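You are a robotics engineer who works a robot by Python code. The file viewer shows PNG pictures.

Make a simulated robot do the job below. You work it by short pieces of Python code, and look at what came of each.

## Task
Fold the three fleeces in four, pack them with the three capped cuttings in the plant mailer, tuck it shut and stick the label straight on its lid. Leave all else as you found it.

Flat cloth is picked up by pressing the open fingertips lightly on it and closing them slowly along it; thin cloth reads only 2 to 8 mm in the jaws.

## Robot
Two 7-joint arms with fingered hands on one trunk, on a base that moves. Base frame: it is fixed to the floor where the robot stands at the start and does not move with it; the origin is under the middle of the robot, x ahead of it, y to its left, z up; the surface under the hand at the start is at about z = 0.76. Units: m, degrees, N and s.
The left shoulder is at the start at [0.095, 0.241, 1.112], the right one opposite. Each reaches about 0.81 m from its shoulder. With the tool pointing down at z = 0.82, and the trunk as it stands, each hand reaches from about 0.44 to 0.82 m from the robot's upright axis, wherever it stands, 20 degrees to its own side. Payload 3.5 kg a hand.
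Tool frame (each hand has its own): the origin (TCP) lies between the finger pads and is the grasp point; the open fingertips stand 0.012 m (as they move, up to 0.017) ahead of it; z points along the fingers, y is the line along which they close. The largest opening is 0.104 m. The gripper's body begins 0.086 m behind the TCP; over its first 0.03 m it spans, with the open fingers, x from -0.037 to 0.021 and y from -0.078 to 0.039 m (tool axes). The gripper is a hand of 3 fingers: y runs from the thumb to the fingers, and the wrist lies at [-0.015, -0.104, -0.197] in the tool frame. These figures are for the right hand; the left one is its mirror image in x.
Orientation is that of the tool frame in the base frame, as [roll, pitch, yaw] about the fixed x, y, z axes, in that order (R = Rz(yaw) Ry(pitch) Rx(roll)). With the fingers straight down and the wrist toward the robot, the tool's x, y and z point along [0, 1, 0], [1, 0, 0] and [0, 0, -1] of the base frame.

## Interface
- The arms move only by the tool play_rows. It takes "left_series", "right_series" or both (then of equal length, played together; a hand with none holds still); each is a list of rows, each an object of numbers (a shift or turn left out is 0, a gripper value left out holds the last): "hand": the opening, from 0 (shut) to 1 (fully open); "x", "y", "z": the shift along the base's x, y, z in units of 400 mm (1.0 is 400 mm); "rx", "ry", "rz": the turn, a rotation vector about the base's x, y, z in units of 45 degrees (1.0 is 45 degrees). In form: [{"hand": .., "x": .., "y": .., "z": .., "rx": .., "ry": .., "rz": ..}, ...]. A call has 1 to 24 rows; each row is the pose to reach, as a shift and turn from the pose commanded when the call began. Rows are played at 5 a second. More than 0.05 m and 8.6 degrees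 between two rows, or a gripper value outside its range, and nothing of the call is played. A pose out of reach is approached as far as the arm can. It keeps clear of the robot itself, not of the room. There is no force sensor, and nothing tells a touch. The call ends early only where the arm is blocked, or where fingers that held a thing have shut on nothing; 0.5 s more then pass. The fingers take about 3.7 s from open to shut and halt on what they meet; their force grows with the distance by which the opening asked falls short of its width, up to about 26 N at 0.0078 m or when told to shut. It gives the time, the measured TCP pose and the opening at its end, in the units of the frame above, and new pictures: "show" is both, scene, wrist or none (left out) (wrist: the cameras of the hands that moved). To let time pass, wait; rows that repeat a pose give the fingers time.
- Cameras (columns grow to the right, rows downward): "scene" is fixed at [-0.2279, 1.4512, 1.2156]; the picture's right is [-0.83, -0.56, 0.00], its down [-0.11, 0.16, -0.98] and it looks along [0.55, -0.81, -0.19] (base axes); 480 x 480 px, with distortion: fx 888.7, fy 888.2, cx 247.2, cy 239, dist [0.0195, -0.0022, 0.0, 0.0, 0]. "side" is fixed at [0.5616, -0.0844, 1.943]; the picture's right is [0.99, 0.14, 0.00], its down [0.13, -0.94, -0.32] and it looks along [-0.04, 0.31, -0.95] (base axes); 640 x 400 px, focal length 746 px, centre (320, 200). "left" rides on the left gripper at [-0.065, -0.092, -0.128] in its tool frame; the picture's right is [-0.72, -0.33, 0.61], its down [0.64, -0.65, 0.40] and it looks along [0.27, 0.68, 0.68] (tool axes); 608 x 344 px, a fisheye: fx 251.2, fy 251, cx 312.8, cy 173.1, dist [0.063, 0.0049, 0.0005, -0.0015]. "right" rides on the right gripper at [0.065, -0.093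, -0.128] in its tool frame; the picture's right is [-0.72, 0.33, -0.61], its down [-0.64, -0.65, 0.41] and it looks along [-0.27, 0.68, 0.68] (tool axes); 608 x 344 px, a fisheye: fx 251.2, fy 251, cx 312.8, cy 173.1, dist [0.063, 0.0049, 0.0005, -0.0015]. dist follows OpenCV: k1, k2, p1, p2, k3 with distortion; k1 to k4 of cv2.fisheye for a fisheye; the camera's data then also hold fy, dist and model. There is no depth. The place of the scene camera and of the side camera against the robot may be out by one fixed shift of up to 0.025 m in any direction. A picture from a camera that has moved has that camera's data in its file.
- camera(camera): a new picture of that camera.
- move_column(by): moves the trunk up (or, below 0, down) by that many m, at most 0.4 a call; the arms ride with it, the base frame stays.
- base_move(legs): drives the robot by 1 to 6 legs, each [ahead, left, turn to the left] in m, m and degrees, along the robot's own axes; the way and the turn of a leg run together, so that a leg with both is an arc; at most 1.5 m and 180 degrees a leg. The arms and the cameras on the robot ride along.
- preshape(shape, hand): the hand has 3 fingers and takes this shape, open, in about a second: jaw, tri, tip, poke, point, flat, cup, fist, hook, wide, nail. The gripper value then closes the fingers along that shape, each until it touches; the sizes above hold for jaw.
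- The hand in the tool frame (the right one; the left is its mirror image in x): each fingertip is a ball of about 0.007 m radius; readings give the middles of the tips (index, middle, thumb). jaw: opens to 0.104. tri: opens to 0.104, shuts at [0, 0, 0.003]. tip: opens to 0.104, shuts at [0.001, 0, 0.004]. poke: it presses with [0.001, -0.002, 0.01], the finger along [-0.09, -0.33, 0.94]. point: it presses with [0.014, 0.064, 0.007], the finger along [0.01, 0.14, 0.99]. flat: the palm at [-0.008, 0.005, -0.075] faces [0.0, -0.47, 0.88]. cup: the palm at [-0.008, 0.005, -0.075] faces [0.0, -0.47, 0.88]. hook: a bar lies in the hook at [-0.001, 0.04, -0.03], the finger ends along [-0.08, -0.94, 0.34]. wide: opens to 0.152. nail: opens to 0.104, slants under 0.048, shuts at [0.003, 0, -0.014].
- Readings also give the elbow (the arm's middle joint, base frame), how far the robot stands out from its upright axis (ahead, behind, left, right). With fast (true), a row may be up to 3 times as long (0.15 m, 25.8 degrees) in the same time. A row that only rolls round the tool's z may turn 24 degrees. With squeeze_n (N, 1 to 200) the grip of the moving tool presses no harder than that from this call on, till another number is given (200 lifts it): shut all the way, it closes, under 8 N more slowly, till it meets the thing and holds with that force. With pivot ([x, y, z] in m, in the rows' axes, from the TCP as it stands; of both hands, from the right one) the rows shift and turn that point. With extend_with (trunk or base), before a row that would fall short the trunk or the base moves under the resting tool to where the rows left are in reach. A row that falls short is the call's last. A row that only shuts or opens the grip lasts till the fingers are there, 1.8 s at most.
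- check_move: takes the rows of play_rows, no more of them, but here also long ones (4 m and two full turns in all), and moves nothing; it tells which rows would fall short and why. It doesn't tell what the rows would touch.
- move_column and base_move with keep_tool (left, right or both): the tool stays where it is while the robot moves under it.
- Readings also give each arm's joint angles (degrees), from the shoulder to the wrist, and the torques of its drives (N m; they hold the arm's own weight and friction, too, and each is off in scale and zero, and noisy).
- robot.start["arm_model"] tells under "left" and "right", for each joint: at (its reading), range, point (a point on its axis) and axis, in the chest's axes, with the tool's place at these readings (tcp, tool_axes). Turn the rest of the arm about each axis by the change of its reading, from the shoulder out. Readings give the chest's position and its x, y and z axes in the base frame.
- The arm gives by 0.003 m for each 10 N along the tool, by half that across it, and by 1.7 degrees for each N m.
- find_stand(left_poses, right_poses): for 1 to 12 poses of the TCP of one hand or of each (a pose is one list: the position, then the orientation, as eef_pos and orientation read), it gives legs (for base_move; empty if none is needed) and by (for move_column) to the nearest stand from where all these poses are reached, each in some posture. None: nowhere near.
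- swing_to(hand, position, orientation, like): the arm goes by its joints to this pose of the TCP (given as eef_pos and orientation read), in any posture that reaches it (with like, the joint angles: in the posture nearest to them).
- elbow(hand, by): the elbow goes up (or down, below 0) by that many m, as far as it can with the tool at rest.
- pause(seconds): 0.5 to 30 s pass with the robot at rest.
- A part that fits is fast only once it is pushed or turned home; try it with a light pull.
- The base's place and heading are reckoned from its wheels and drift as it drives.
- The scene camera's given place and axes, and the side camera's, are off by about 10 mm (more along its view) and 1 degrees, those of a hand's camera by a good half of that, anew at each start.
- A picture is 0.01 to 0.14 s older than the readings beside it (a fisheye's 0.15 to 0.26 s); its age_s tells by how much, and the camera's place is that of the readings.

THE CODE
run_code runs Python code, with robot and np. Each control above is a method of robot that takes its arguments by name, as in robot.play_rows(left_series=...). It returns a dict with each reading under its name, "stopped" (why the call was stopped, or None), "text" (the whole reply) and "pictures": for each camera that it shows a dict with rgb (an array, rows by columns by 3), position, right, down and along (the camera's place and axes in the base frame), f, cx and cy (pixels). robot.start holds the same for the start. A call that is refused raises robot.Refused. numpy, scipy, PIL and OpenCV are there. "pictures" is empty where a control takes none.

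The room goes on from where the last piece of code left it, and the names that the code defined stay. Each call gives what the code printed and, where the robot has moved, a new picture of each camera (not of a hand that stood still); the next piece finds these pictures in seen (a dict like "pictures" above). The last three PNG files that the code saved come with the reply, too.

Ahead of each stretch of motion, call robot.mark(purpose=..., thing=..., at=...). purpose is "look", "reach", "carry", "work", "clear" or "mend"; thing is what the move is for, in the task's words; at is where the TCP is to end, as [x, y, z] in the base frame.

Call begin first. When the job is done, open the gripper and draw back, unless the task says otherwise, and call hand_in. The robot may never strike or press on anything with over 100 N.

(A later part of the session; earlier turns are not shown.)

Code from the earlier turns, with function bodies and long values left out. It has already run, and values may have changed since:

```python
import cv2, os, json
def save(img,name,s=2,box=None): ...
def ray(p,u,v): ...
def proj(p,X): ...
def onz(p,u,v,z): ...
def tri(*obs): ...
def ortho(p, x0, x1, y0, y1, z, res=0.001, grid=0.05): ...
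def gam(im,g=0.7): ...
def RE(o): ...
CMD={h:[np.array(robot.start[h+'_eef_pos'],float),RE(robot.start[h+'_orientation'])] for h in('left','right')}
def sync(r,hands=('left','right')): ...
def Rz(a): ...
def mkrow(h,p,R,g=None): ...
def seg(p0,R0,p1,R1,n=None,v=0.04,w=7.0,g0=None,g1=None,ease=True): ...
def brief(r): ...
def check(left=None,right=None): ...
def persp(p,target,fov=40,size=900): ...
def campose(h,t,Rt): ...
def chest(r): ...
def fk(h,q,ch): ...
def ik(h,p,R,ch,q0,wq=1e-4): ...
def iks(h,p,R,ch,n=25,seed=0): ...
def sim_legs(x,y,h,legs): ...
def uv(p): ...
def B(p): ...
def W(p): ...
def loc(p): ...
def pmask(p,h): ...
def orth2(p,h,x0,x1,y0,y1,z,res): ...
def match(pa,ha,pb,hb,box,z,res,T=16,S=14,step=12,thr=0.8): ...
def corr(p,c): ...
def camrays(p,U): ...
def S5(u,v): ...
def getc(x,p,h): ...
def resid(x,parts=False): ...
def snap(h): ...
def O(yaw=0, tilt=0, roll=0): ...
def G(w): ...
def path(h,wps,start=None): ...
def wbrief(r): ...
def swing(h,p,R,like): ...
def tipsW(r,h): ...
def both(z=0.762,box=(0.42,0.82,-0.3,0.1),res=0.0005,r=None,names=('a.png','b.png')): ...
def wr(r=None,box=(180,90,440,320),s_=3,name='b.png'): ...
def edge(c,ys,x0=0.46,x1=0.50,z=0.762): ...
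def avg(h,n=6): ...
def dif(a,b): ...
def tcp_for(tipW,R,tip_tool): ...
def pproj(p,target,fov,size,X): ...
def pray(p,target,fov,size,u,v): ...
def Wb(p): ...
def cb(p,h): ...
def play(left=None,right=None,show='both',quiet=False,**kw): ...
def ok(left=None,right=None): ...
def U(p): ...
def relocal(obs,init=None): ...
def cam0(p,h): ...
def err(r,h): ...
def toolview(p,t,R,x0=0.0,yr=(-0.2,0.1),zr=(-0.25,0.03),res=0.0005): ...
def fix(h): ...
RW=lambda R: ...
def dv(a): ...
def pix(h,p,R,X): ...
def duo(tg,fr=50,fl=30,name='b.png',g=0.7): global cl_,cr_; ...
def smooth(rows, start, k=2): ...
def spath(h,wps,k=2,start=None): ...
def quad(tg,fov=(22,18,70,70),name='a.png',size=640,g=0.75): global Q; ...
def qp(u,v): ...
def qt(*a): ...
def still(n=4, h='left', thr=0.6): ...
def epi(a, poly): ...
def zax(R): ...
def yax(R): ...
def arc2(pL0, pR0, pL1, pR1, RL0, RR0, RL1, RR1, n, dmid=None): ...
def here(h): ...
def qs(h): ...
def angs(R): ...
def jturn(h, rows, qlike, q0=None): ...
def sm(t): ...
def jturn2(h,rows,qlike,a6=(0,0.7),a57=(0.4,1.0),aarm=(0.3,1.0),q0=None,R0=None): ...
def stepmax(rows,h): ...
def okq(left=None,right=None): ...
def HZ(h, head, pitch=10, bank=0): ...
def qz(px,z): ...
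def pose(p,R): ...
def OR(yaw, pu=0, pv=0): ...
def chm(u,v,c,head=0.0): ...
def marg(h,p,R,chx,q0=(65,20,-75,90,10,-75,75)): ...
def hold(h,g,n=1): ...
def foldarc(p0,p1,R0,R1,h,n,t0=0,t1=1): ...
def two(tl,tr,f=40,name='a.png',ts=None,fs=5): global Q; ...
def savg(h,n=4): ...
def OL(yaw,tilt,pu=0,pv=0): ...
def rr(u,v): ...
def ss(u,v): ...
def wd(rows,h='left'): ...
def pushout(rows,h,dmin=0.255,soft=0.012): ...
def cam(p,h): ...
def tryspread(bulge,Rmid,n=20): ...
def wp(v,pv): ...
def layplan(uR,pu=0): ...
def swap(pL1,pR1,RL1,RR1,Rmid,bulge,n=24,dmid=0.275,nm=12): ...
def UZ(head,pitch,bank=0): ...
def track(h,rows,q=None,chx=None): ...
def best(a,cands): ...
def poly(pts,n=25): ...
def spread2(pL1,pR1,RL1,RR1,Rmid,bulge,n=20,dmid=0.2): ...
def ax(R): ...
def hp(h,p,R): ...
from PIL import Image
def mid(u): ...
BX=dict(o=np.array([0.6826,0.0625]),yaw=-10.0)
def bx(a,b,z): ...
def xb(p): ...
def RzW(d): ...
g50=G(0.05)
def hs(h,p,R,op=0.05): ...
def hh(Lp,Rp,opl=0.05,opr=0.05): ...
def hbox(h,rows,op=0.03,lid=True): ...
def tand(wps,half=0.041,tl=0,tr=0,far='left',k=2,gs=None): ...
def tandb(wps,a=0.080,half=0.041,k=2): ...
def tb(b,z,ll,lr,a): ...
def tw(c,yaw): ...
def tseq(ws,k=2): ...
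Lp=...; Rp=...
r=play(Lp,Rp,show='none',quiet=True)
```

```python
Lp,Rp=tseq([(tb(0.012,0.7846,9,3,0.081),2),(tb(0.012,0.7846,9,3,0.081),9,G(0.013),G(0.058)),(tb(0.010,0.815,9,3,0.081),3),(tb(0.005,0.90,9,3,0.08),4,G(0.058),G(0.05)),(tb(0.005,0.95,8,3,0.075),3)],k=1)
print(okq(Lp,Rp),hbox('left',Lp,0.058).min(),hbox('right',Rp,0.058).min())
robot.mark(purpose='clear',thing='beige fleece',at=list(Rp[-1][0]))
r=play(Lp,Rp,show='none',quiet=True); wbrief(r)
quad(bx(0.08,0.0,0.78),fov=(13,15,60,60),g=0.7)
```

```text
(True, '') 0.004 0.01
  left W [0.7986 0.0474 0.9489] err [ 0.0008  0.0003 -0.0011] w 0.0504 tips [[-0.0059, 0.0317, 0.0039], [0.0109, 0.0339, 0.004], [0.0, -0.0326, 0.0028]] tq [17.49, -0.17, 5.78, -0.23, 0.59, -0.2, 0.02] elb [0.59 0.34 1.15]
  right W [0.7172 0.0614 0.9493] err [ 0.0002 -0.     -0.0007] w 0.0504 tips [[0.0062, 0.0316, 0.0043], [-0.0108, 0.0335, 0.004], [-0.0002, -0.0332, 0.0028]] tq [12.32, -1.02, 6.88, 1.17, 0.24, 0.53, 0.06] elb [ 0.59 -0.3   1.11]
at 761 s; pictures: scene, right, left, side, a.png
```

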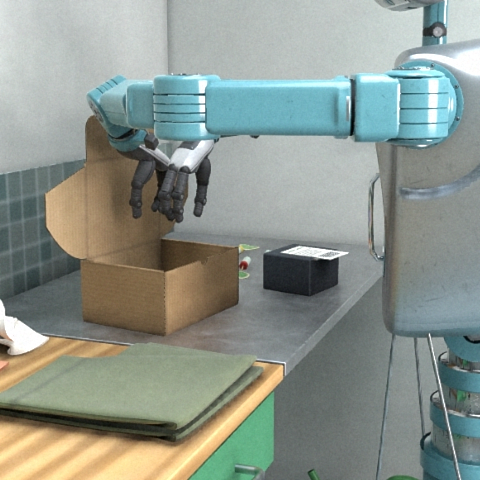

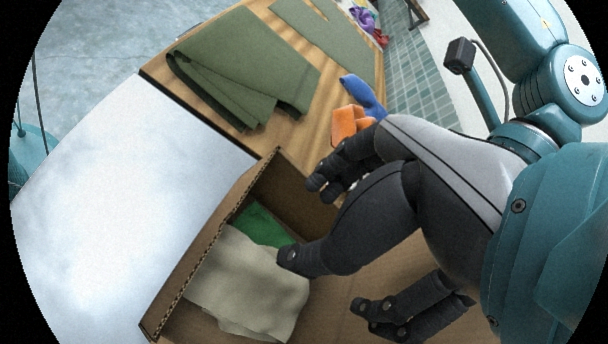

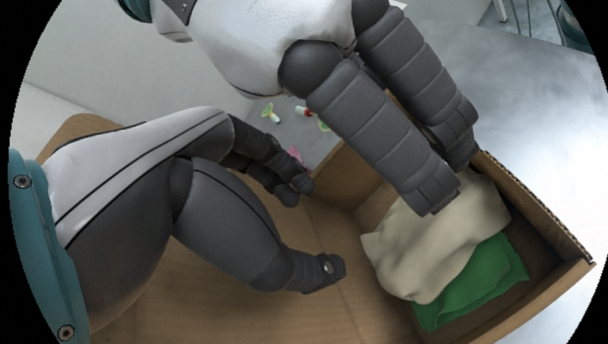

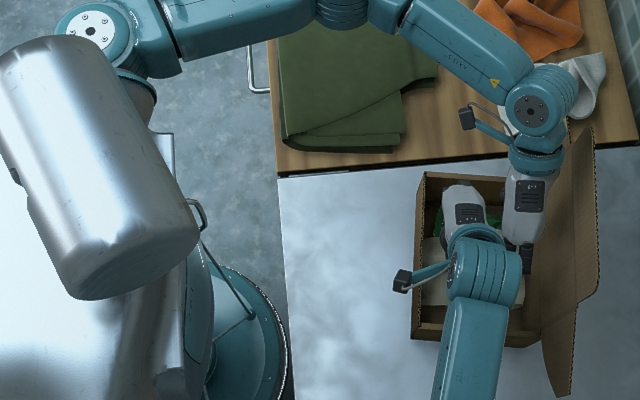

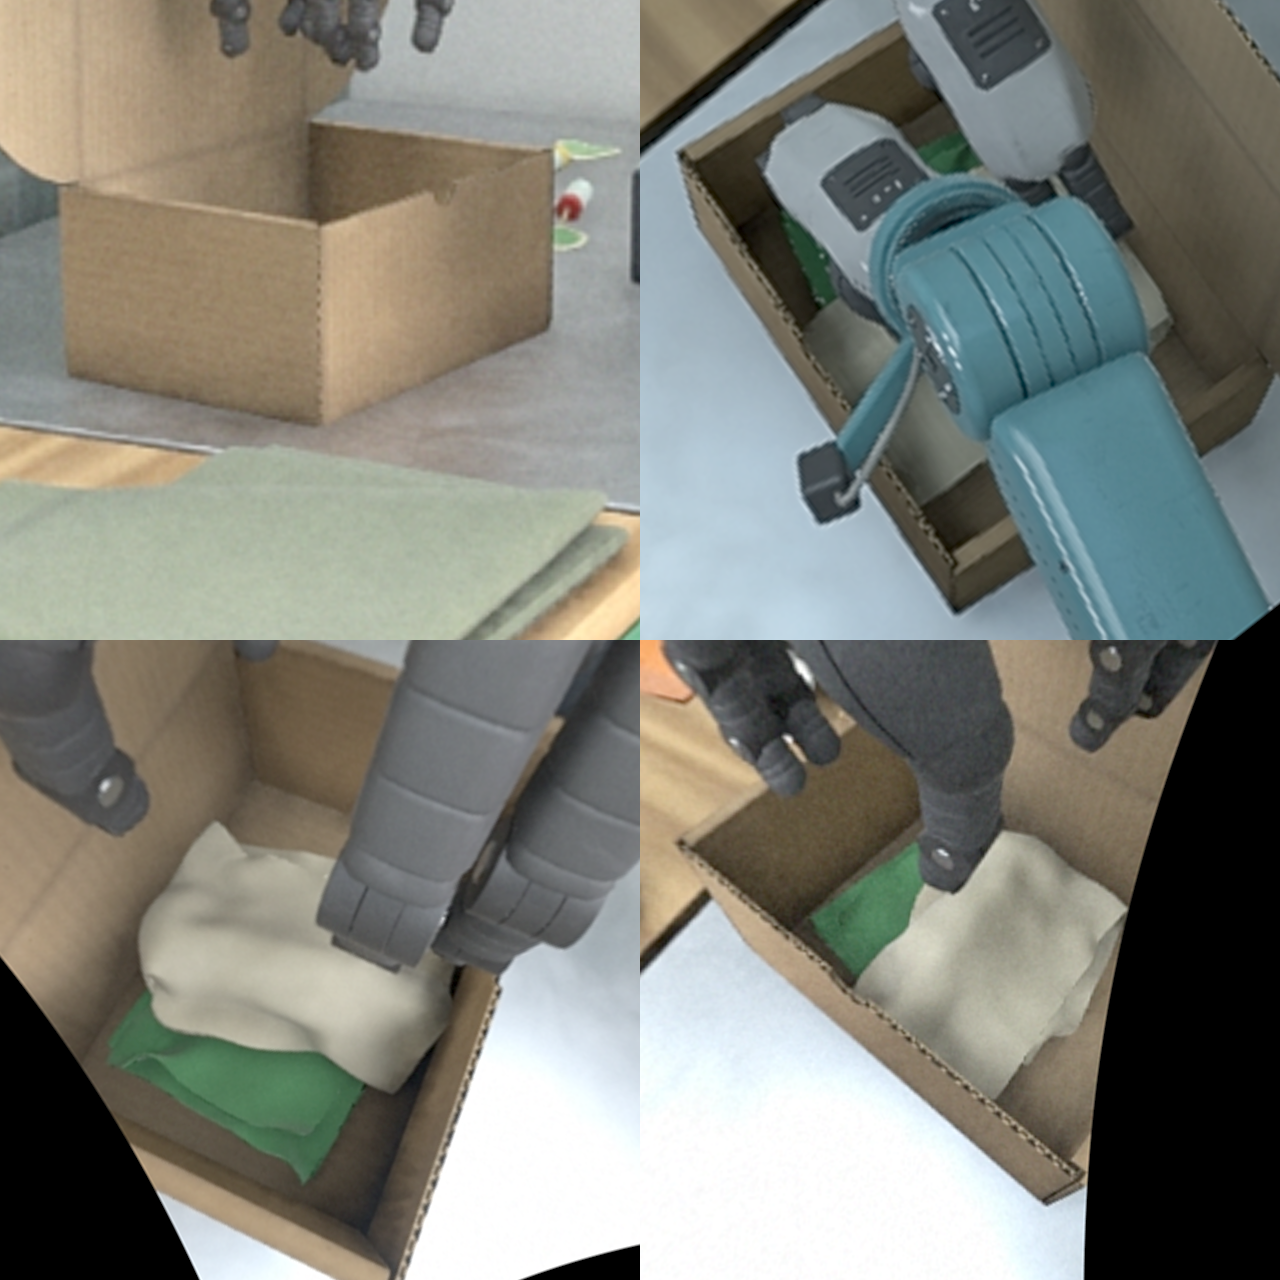

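```python
Rp=spath('right',[dict(p=[0.69,-0.03,0.96],R=O(60,3),n=4,g0=g50,g1=G(0.04)),dict(p=[0.71,-0.19,0.95],R=O(25,10),n=5),dict(p=[0.775,-0.305,0.875],R=O(0,15),n=6)])
Lp=spath('left',[dict(p=[0.77,0.09,0.975],R=OL(-98,0,10,0),n=4,g0=g50,g1=g50),dict(p=[0.68,0.23,1.02],R=OL(-110,0,20,0),n=5),dict(p=[0.64,0.33,1.05],R=OL(-130,0,30,0),n=6)])
print(okq(Lp,Rp),hh(Lp,Rp).min(),hbox('left',Lp,0.05).min(),hbox('right',Rp,0.05).min(),np.round(wd(Rp,'right'),2))
robot.mark(purpose='reach',thing='pink fleece',at=list(B([0.775,-0.305,0.875])))
r=play(Lp,Rp,show='none',quiet=True); wbrief(r)
cr=savg('right',4); cs=savg('side',4)
im=ortho(cr,0.70,1.02,-0.45,-0.13,0.764,0.0004,0.05)
im2=ortho(cs,0.62,0.94,-0.12,0.20,0.785,0.0004,0.05)
Image.fromarray(gam(np.hstack([im2,im]),0.75).astype(np.uint8)).save('a.png')
```

```text
(True, '') -0.005 0.032 0.042 [0.42 0.39 0.37 0.35 0.34 0.32 0.31 0.3  0.3  0.3  0.31 0.32 0.33 0.34
 0.36]
  left W [0.6412 0.3294 1.049 ] err [ 0.0013 -0.0003 -0.001 ] w 0.0504 tips [[-0.0059, 0.0317, 0.0039], [0.0109, 0.0339, 0.004], [0.0, -0.0326, 0.0028]] tq [7.96, -2.59, 5.26, -0.76, 0.25, -0.28, 0.07] elb [0.39 0.55 1.18]
  right W [ 0.7752 -0.3051  0.8739] err [ 0.0002 -0.     -0.0011] w 0.0403 tips [[0.0066, 0.0271, 0.004], [-0.0104, 0.0272, 0.0036], [-0.0006, -0.0284, 0.0031]] tq [8.57, 4.34, 6.3, 1.96, -0.29, 0.19, 0.08] elb [ 0.41 -0.49  1.09]
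Traceback (most recent call last):
  File "code331", line 9, in <module>
    Image.fromarray(gam(np.hstack([im2,im]),0.75).astype(np.uint8)).save('a.png')
                        ~~~~~~~~~^^^^^^^^^^
ValueError: all the input array dimensions except for the concatenation axis must match exactly, but along dimension 0, the array at index 0 has size 800 and the array at index 1 has size 801
at 765 s; pictures: scene, right, left, side
```

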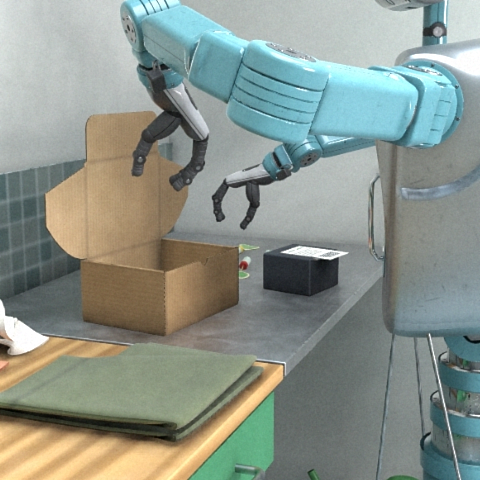

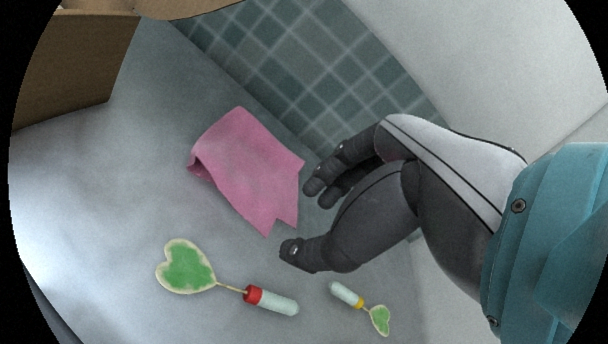

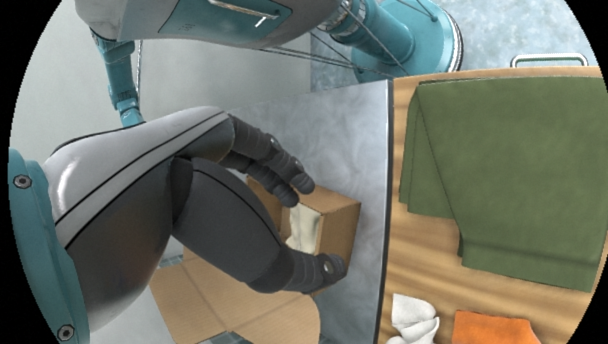

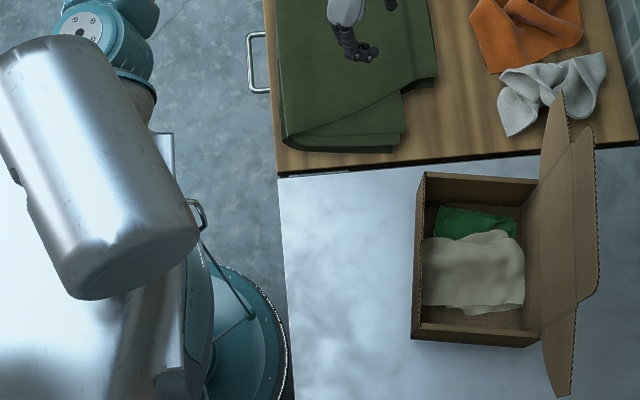

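```python
def hcat(*ims):
    h=min(i.shape[0] for i in ims); return np.hstack([i[:h] for i in ims])
Image.fromarray(gam(hcat(im2,im),0.75).astype(np.uint8)).save('a.png')
def safe(Lp,Rp,op=0.05,mh=0.008,mb=0.0,lid=True):
    o=okq(Lp,Rp); a=hh(Lp,Rp,op,op).min() if (Lp and Rp) else 9
    b=min([hbox(h,x,op,lid).min() for h,x in (('left',Lp),('right',Rp)) if x])
    print('ok',o,'hh',a,'box',b); assert o[0] and a>=mh and b>=mb
```

```text
at 765 s; pictures: a.png
```

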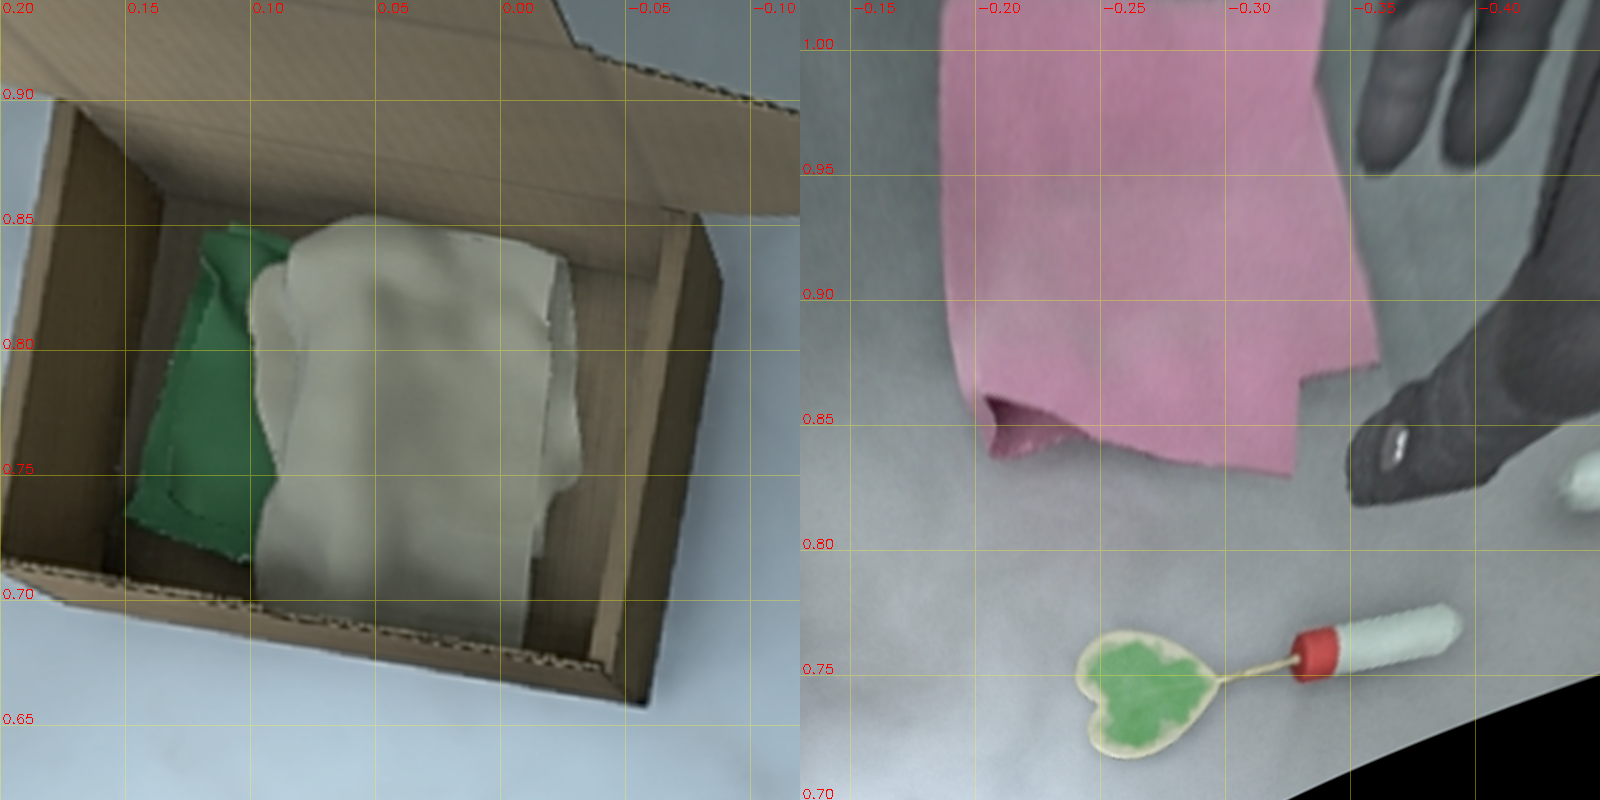

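```python
import inspect
print(here('left'),here('right'))
```

```text
[0.64 0.33 1.05] [ 0.775 -0.305  0.875]
at 765 s; pictures: none, as the robot has not moved
```

```python
c=savg('right',4)
Image.fromarray(cv2.resize(gam(c['rgb'],0.8),None,fx=2.5,fy=2.5,interpolation=cv2.INTER_CUBIC)).save('b.png')
Image.fromarray(gam(ortho(c,0.72,1.08,-0.52,-0.12,0.764,0.0004,0.02),0.8)).save('c.png')
quad([0.88,-0.29,0.77],fov=(14,16,50,70))
print(ax(CMD['right'][1]),qs('right'),qs('left'))
```

```text
[[ 0.      1.      0.    ]
 [ 0.9659 -0.      0.2588]
 [ 0.2588 -0.     -0.9659]] [ 69.9  71.7 -77.  116.3  26.7 -49.5  67.7] [113.6  76.2 -83.3 115.4 -60.3  85.2  85.2]
at 765 s; pictures: b.png, c.png, a.png
```

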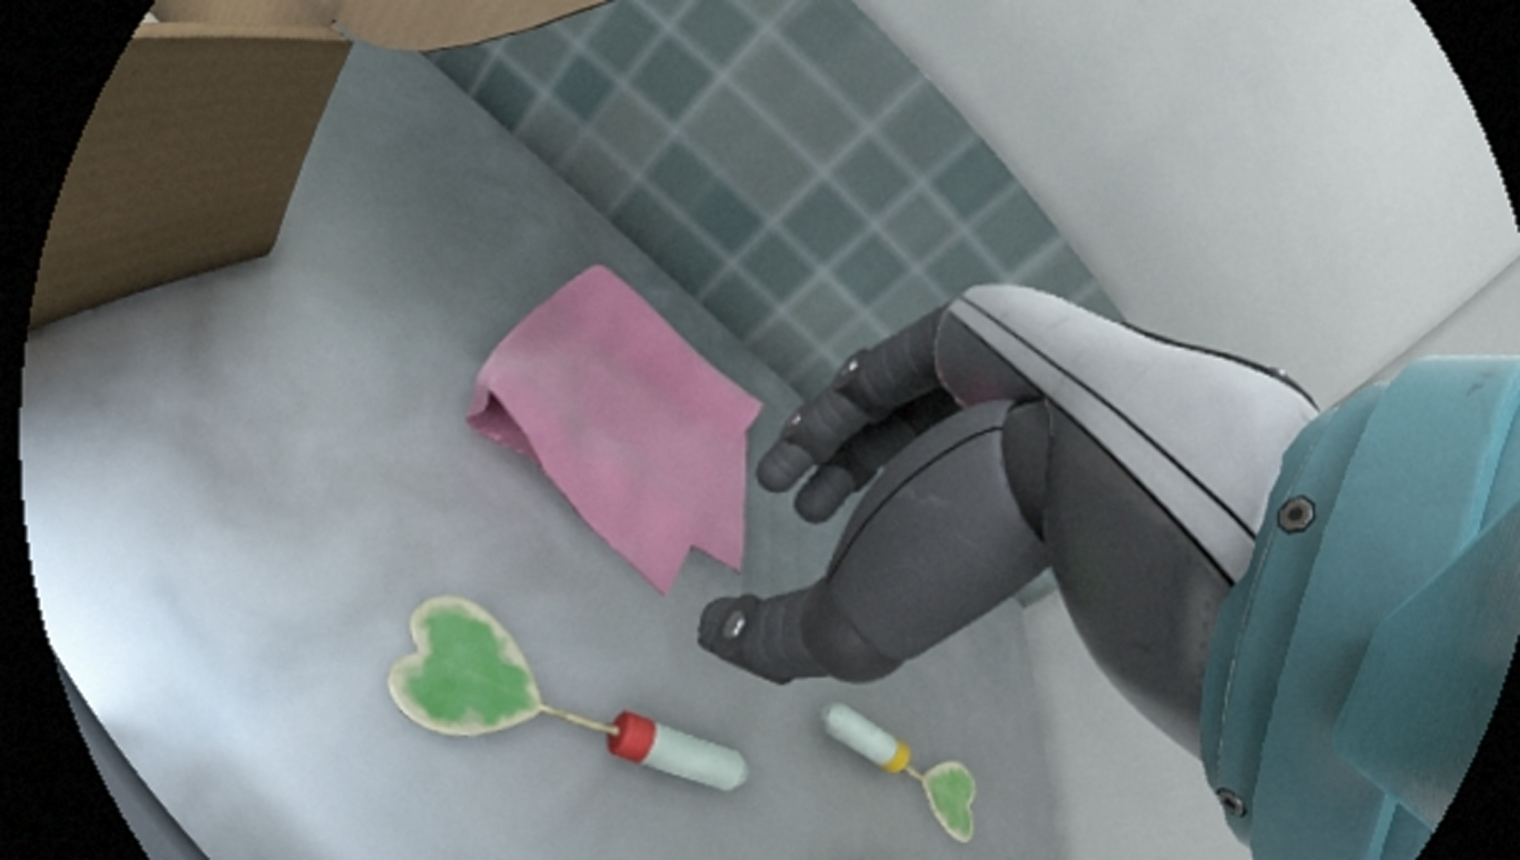

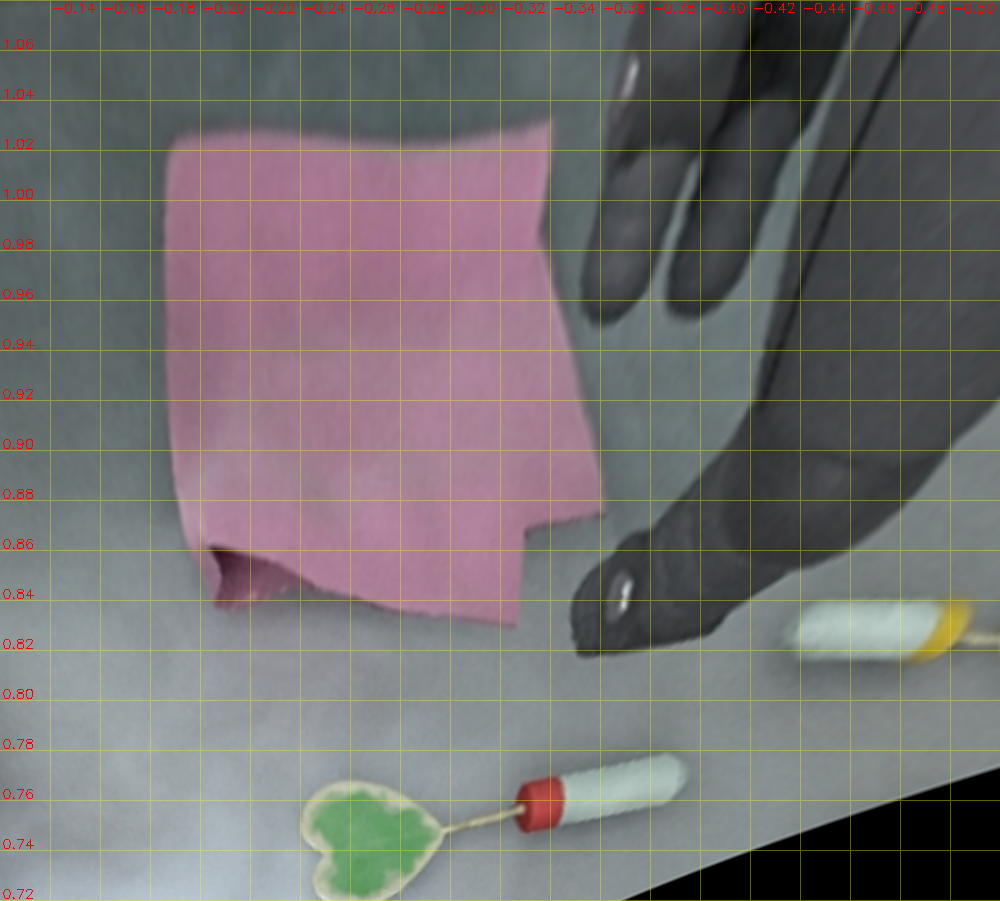

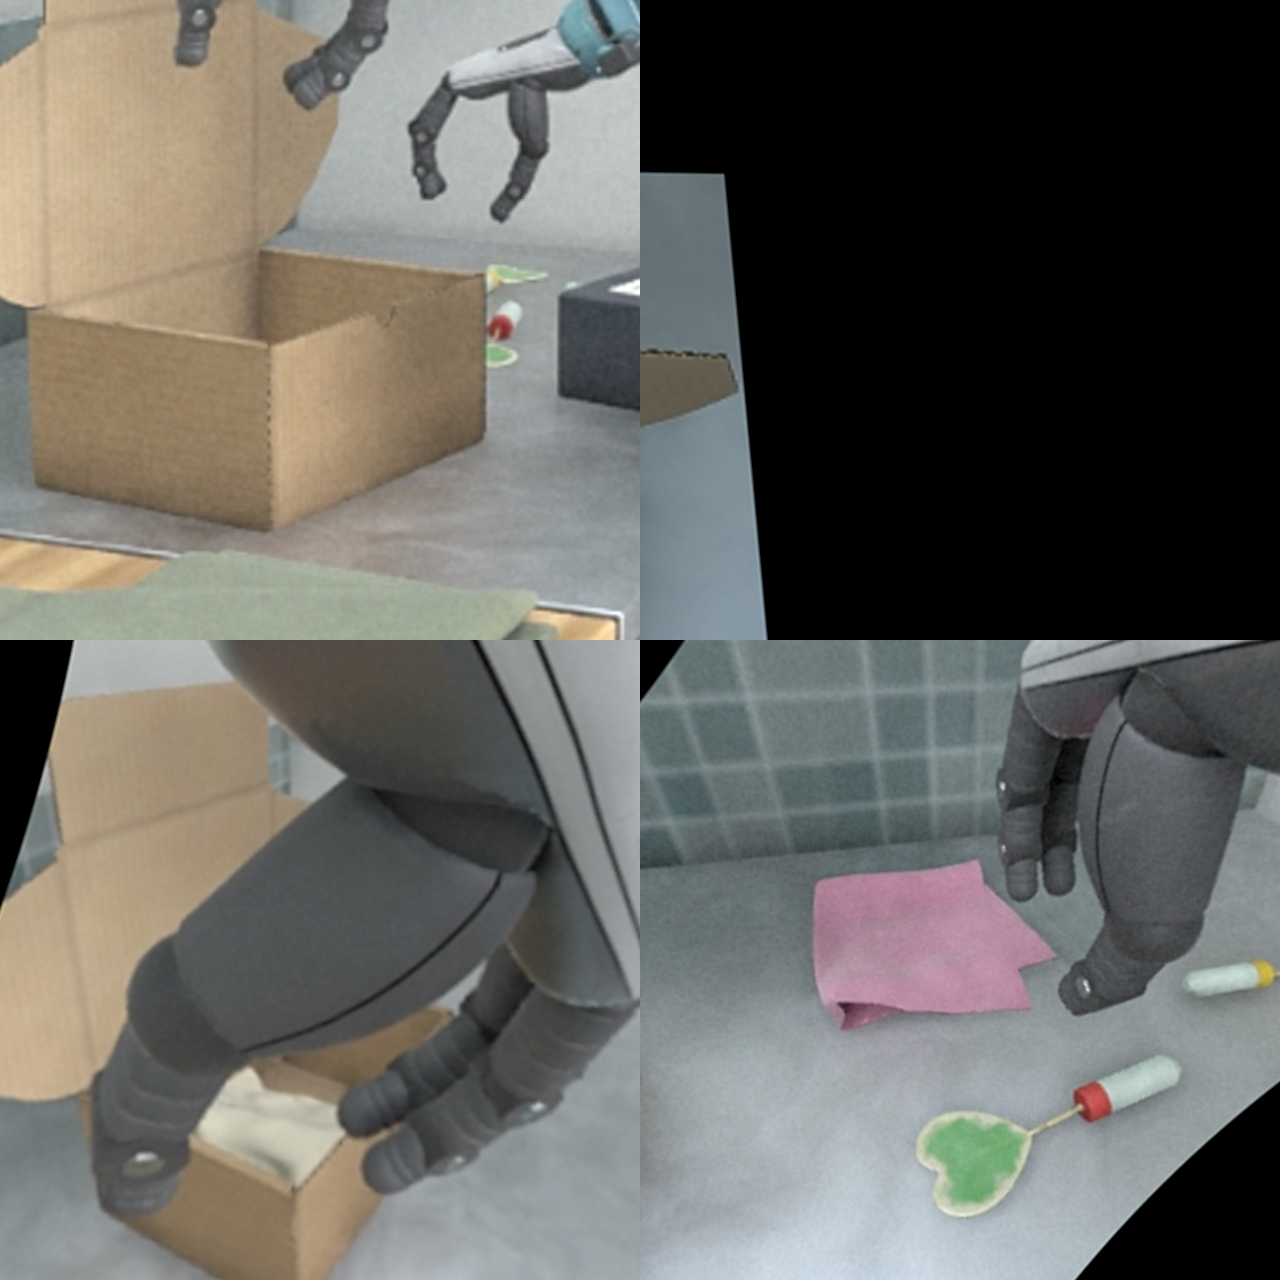

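```python
import linecache
fn=inspect.getsourcefile(safe) or safe.__code__.co_filename
print(fn, safe.__code__.co_filename, O.__code__.co_filename)
ks=[k for k in linecache.cache if k.startswith(safe.__code__.co_filename[:4])]
print(len(ks),ks[:3],ks[-3:])
```

```text
code332 code332 code19
336 ['code0', 'code1', 'code2'] ['code333', 'code334', 'code335']
at 765 s; pictures: none, as the robot has not moved
```

```python
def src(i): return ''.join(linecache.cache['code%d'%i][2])
import re
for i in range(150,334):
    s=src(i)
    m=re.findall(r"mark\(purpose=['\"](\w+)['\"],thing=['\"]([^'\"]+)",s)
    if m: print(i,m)
```

```text
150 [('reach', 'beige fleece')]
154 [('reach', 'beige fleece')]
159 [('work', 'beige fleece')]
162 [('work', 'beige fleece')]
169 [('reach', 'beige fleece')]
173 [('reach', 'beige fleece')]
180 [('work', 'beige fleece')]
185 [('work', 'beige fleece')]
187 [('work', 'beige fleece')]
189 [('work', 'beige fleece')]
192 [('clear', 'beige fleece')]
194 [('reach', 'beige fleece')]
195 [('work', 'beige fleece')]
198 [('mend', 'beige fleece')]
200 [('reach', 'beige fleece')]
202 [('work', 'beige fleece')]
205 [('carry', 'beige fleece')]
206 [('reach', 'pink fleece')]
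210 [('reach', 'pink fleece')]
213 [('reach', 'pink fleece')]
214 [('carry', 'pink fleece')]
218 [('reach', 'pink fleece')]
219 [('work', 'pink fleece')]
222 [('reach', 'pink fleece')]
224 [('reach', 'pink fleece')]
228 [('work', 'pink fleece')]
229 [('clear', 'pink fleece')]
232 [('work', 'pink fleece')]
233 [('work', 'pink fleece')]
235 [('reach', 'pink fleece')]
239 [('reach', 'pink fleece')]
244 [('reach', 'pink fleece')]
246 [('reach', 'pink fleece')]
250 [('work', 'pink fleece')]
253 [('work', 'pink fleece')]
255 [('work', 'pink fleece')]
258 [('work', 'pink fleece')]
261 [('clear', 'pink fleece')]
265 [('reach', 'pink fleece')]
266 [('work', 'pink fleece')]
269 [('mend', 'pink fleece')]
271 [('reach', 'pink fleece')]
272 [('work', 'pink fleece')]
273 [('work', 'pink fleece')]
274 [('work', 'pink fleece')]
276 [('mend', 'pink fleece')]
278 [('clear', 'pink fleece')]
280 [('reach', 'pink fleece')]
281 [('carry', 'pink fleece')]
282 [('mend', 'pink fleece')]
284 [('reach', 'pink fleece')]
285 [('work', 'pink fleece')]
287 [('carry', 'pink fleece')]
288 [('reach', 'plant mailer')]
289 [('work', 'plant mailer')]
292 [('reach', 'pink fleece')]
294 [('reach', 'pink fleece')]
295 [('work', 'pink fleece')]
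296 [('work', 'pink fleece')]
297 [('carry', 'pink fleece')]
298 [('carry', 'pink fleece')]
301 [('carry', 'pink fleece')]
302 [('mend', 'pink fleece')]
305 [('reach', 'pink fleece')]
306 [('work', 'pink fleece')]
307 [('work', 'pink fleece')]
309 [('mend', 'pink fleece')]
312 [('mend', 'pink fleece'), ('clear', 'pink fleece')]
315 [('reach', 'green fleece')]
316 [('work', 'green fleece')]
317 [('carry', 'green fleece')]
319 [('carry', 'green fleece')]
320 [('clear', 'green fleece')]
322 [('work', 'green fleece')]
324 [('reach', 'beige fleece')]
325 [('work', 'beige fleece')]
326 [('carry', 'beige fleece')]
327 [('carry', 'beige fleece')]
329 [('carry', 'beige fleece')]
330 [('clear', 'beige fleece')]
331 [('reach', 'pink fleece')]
at 765 s; pictures: none, as the robot has not moved
```

```python
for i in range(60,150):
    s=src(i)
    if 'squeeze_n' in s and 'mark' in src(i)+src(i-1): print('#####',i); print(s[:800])
cr=savg('right',8)
a=persp(cr,[0.855,-0.32,0.764],22,900); b=persp(cr,[0.86,-0.23,0.77],22,900)
def enh(a):
    a=a.astype(np.float32); g=a[...,0]; lo,hi=np.percentile(g,2),np.percentile(g,99.5); return np.clip((a-lo*0.8)/(hi-lo*0.8)*255,0,255).astype(np.uint8)
Image.fromarray(np.hstack([enh(b),enh(a)])).save('a.png')
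```

```text
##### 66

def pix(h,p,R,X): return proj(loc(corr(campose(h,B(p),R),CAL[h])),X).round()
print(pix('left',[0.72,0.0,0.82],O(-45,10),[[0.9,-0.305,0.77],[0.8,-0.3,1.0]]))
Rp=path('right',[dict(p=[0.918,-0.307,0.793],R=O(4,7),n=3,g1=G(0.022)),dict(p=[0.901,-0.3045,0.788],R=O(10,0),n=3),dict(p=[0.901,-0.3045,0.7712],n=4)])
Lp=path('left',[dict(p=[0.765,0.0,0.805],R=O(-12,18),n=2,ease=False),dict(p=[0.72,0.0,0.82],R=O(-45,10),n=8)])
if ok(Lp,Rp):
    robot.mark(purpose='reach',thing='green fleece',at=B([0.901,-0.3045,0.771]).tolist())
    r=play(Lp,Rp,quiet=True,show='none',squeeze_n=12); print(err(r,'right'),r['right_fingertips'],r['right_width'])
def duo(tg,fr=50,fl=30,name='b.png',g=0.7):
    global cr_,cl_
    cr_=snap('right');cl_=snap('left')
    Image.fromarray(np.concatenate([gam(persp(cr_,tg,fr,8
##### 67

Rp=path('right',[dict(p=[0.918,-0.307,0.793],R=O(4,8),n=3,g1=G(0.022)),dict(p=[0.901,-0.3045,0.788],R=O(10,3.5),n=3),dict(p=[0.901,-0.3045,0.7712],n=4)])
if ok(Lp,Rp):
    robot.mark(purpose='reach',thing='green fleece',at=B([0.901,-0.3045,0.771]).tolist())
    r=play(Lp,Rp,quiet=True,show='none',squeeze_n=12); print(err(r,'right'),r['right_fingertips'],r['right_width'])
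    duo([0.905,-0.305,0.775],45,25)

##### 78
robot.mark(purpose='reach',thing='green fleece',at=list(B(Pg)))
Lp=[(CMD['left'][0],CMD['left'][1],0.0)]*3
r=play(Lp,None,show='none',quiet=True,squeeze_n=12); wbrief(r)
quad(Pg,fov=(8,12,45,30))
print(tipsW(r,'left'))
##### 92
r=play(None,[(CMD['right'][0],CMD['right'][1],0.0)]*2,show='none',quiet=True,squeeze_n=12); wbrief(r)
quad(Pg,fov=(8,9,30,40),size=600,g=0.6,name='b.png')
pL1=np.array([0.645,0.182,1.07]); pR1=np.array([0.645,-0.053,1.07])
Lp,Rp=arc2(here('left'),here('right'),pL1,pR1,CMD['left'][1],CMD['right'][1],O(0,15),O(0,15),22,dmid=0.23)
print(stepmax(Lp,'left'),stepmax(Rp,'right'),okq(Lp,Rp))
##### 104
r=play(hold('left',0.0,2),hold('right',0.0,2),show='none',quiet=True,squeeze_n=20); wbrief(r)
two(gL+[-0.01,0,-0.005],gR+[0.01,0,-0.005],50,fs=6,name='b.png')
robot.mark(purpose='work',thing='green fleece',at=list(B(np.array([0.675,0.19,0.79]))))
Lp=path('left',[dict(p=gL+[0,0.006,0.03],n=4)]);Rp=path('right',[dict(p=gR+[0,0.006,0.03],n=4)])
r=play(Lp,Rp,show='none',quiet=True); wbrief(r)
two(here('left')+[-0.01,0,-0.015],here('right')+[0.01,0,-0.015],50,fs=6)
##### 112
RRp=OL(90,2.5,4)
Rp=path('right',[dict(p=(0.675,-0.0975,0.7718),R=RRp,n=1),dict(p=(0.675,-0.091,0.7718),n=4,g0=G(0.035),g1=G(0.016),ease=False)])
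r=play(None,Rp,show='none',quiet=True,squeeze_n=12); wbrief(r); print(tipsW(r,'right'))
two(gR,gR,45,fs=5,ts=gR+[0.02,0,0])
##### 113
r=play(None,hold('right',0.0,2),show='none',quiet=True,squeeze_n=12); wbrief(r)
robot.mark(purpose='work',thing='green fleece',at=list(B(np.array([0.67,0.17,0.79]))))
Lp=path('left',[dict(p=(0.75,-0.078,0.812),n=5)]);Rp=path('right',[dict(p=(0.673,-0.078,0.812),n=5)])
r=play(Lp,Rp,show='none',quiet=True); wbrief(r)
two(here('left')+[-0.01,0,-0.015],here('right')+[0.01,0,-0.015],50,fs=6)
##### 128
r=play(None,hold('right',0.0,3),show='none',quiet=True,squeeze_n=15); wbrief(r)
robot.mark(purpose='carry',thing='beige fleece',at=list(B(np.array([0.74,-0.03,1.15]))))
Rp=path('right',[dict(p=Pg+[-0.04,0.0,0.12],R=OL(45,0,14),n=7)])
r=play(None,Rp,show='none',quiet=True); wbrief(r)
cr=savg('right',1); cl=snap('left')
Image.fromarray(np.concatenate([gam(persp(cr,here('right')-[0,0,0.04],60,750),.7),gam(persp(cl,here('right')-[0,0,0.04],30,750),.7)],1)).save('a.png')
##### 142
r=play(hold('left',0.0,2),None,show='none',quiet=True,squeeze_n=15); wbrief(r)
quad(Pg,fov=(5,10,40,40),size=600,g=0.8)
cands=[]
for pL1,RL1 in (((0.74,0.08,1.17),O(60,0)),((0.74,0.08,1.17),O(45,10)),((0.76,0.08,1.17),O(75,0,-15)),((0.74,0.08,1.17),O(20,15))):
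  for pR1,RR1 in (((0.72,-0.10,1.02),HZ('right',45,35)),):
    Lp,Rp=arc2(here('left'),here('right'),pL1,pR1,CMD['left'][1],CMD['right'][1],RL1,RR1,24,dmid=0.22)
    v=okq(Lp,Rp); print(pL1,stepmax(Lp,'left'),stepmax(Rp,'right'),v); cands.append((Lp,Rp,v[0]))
at 765 s; pictures: a.png
```

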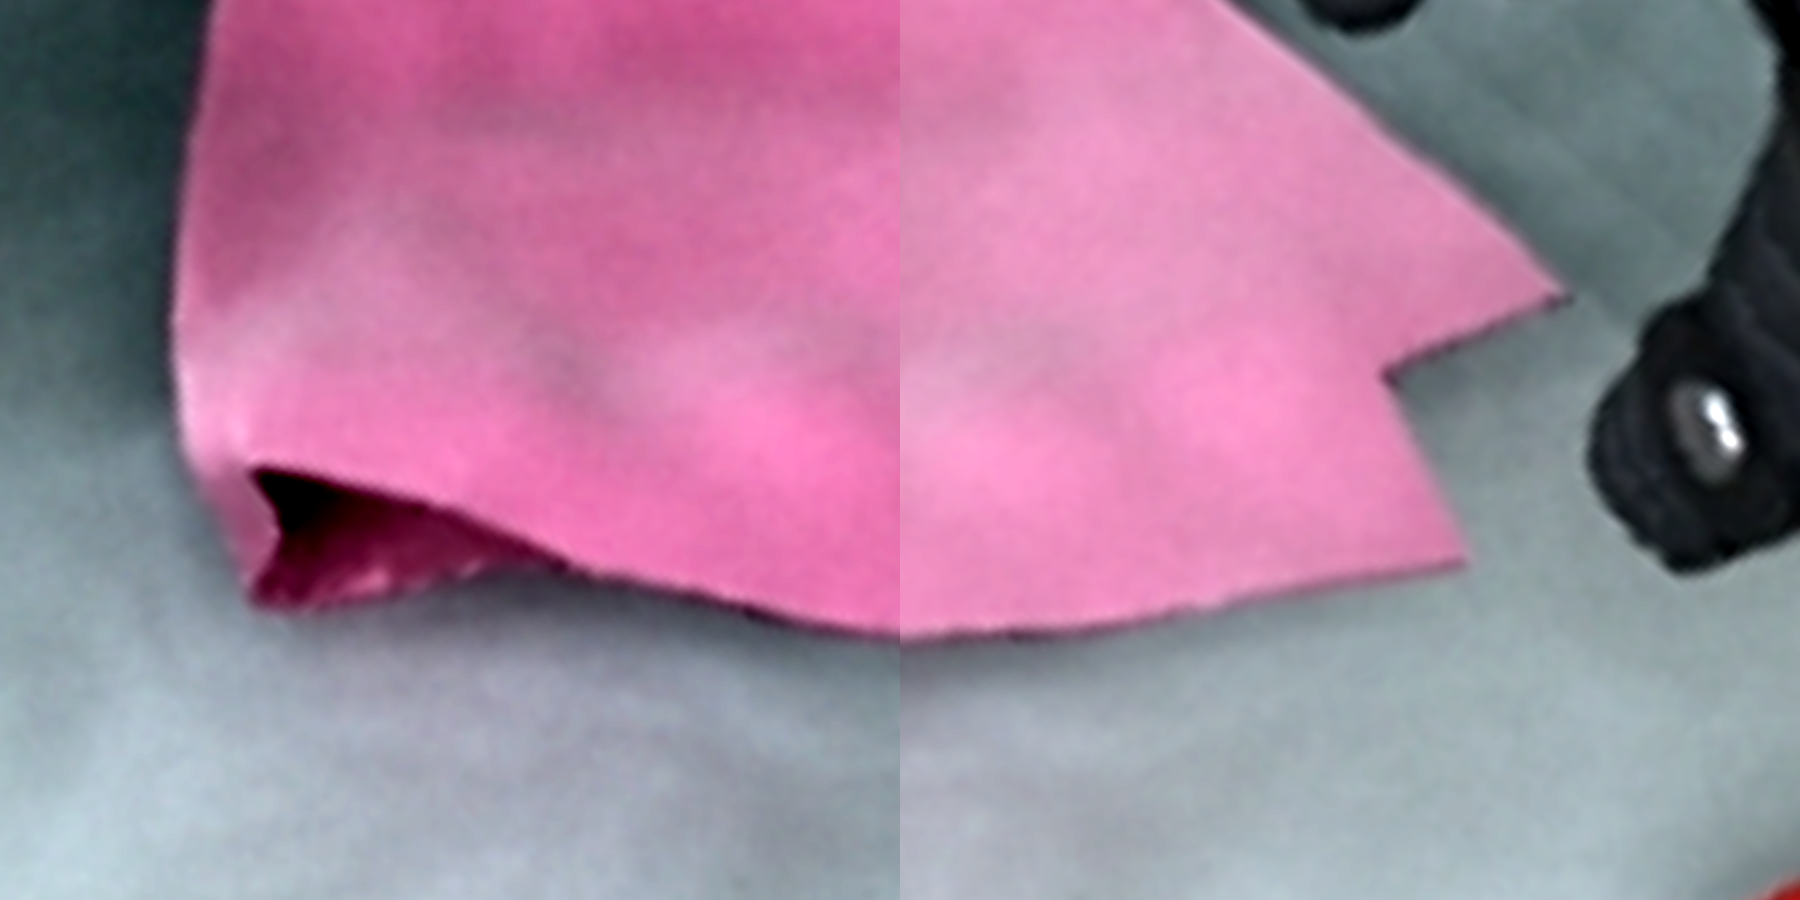

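```python
g=G(0.034); Rg=O(14,4); pg=np.array([0.8425,-0.3075,0.773])
Rp=spath('right',[dict(p=pg+[-0.012,-0.001,0.035],R=O(12,6),n=5,g0=G(0.04),g1=g),dict(p=pg,R=Rg,n=5,ease=True,g1=g)],k=1)
safe(None,Rp); print(track('right',Rp)[-1])
robot.mark(purpose='reach',thing='pink fleece',at=list(B(pg)))
r=play(None,Rp,show='none',quiet=True,squeeze_n=15); wbrief(r); print(tipsW(r,'right'))
cr=savg('right',4)
Image.fromarray(gam(persp(cr,pg,50,900),0.8)).save('a.png')
```

```text
ok (True, '') hh 9 box 0.11
(array([ 74.6603,  53.4954, -86.8872,  77.8271,  62.4489, -30.6332,
        23.3225]), np.float64(1.2350474763839724e-06), array([ 0.4866, -0.4409,  1.0631]), array([ 0.7317, -0.3507,  0.9624]))
  left W [0.6407 0.3296 1.0492] err [ 0.0007 -0.0003 -0.0008] w 0.0504 tips [[-0.0059, 0.0317, 0.0039], [0.0109, 0.0339, 0.004], [0.0, -0.0326, 0.0028]] tq [7.85, -2.1, 5.17, -0.77, 0.29, -0.28, 0.01] elb [0.39 0.55 1.18]
  right W [ 0.8431 -0.307   0.7746] err [0.0005 0.0006 0.0016] w 0.0337 tips [[0.0059, 0.0242, 0.0038], [-0.011, 0.0237, 0.0042], [0.0002, -0.0259, 0.0025]] tq [9.94, 1.48, 4.76, 0.74, 0.13, 0.29, -0.01] elb [ 0.49 -0.44  1.07]
[[ 0.8655 -0.2955  0.7726]
 [ 0.869  -0.3121  0.7721]
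 [ 0.8182 -0.3129  0.7702]]
at 767 s; pictures: scene, right, side, a.png
```

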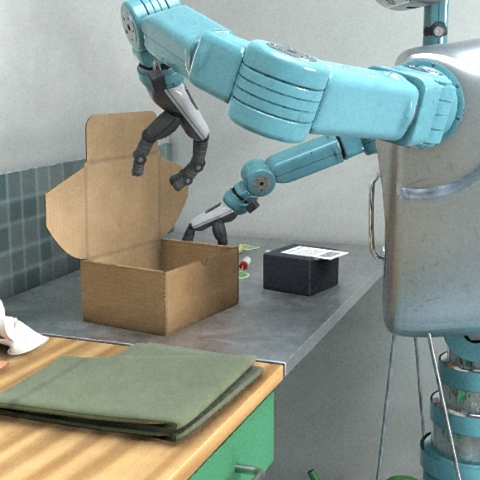

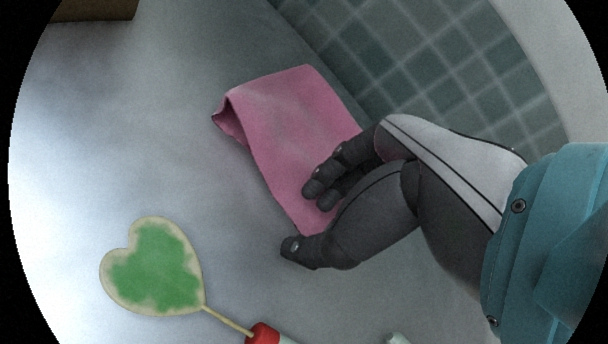

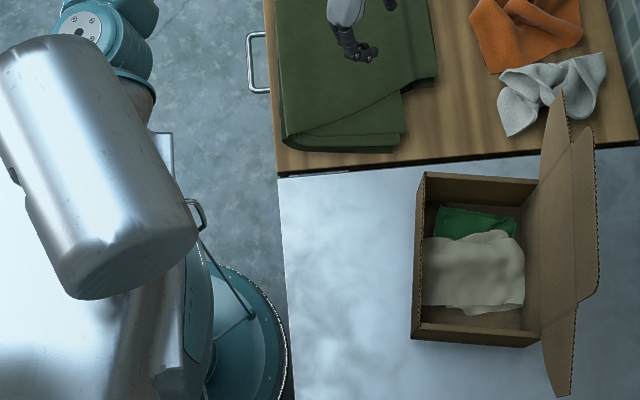

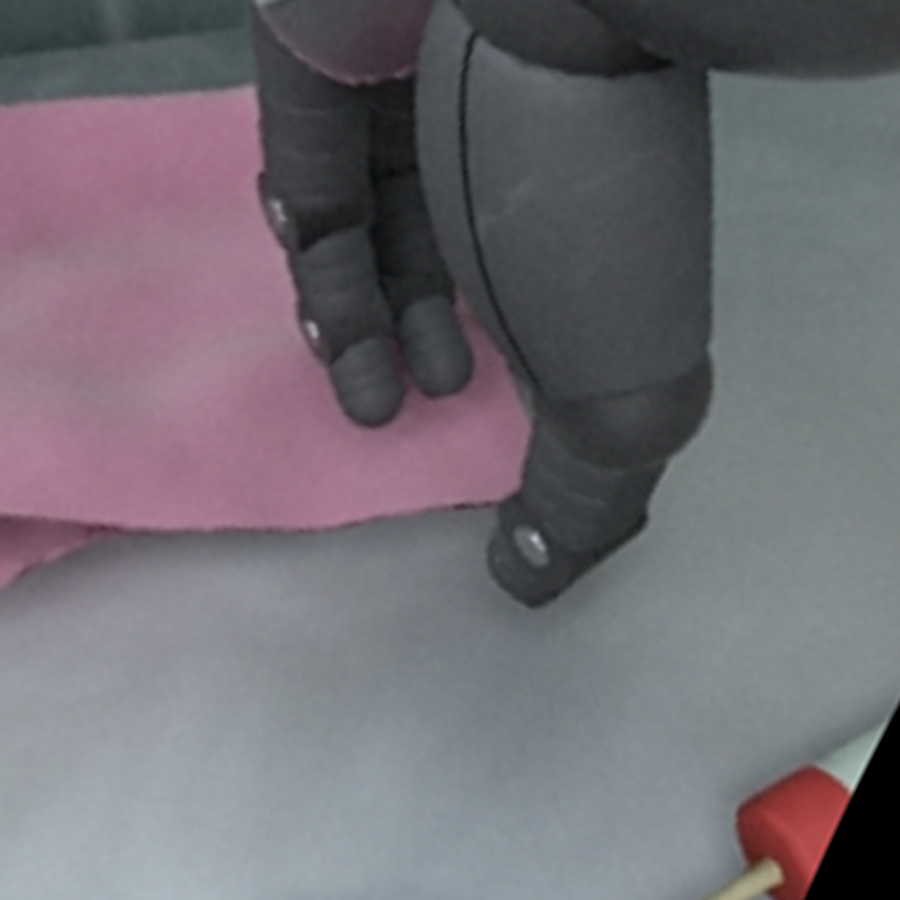

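```python
Rp=path('right',[dict(p=[0.8415,-0.3078,0.7722],R=O(14,1),n=7,g0=g,g1=G(0.014),ease=False)]); Rp+=[(Rp[-1][0],Rp[-1][1],0.0)]*2
robot.mark(purpose='work',thing='pink fleece',at=list(Rp[-1][0]))
r=play(None,Rp,show='none',quiet=True,squeeze_n=15); wbrief(r); print(tipsW(r,'right'))
cr=savg('right',4)
Image.fromarray(gam(persp(cr,pg,50,900),0.8)).save('a.png')
```

```text
left W [0.6407 0.3297 1.049 ] err [ 0.0007 -0.0002 -0.001 ] w 0.0504 tips [[-0.0059, 0.0317, 0.0039], [0.0109, 0.0339, 0.004], [0.0, -0.0326, 0.0028]] tq [8.52, -2.08, 5.24, -0.78, 0.33, -0.21, 0.04] elb [0.39 0.55 1.18]
  right W [ 0.8429 -0.3078  0.7733] err [0.0013 0.0003 0.0011] w 0.0 tips [[0.007, 0.0018, 0.0041], [-0.0113, 0.0009, 0.0041], [-0.0006, -0.0035, 0.0037]] tq [9.75, 1.89, 4.7, 0.89, 0.08, 0.23, 0.01] elb [ 0.5  -0.44  1.07]
[[ 0.8431 -0.3006  0.7692]
 [ 0.8465 -0.3186  0.7693]
 [ 0.8397 -0.3092  0.7695]]
at 771 s; pictures: scene, right, side, a.png
```

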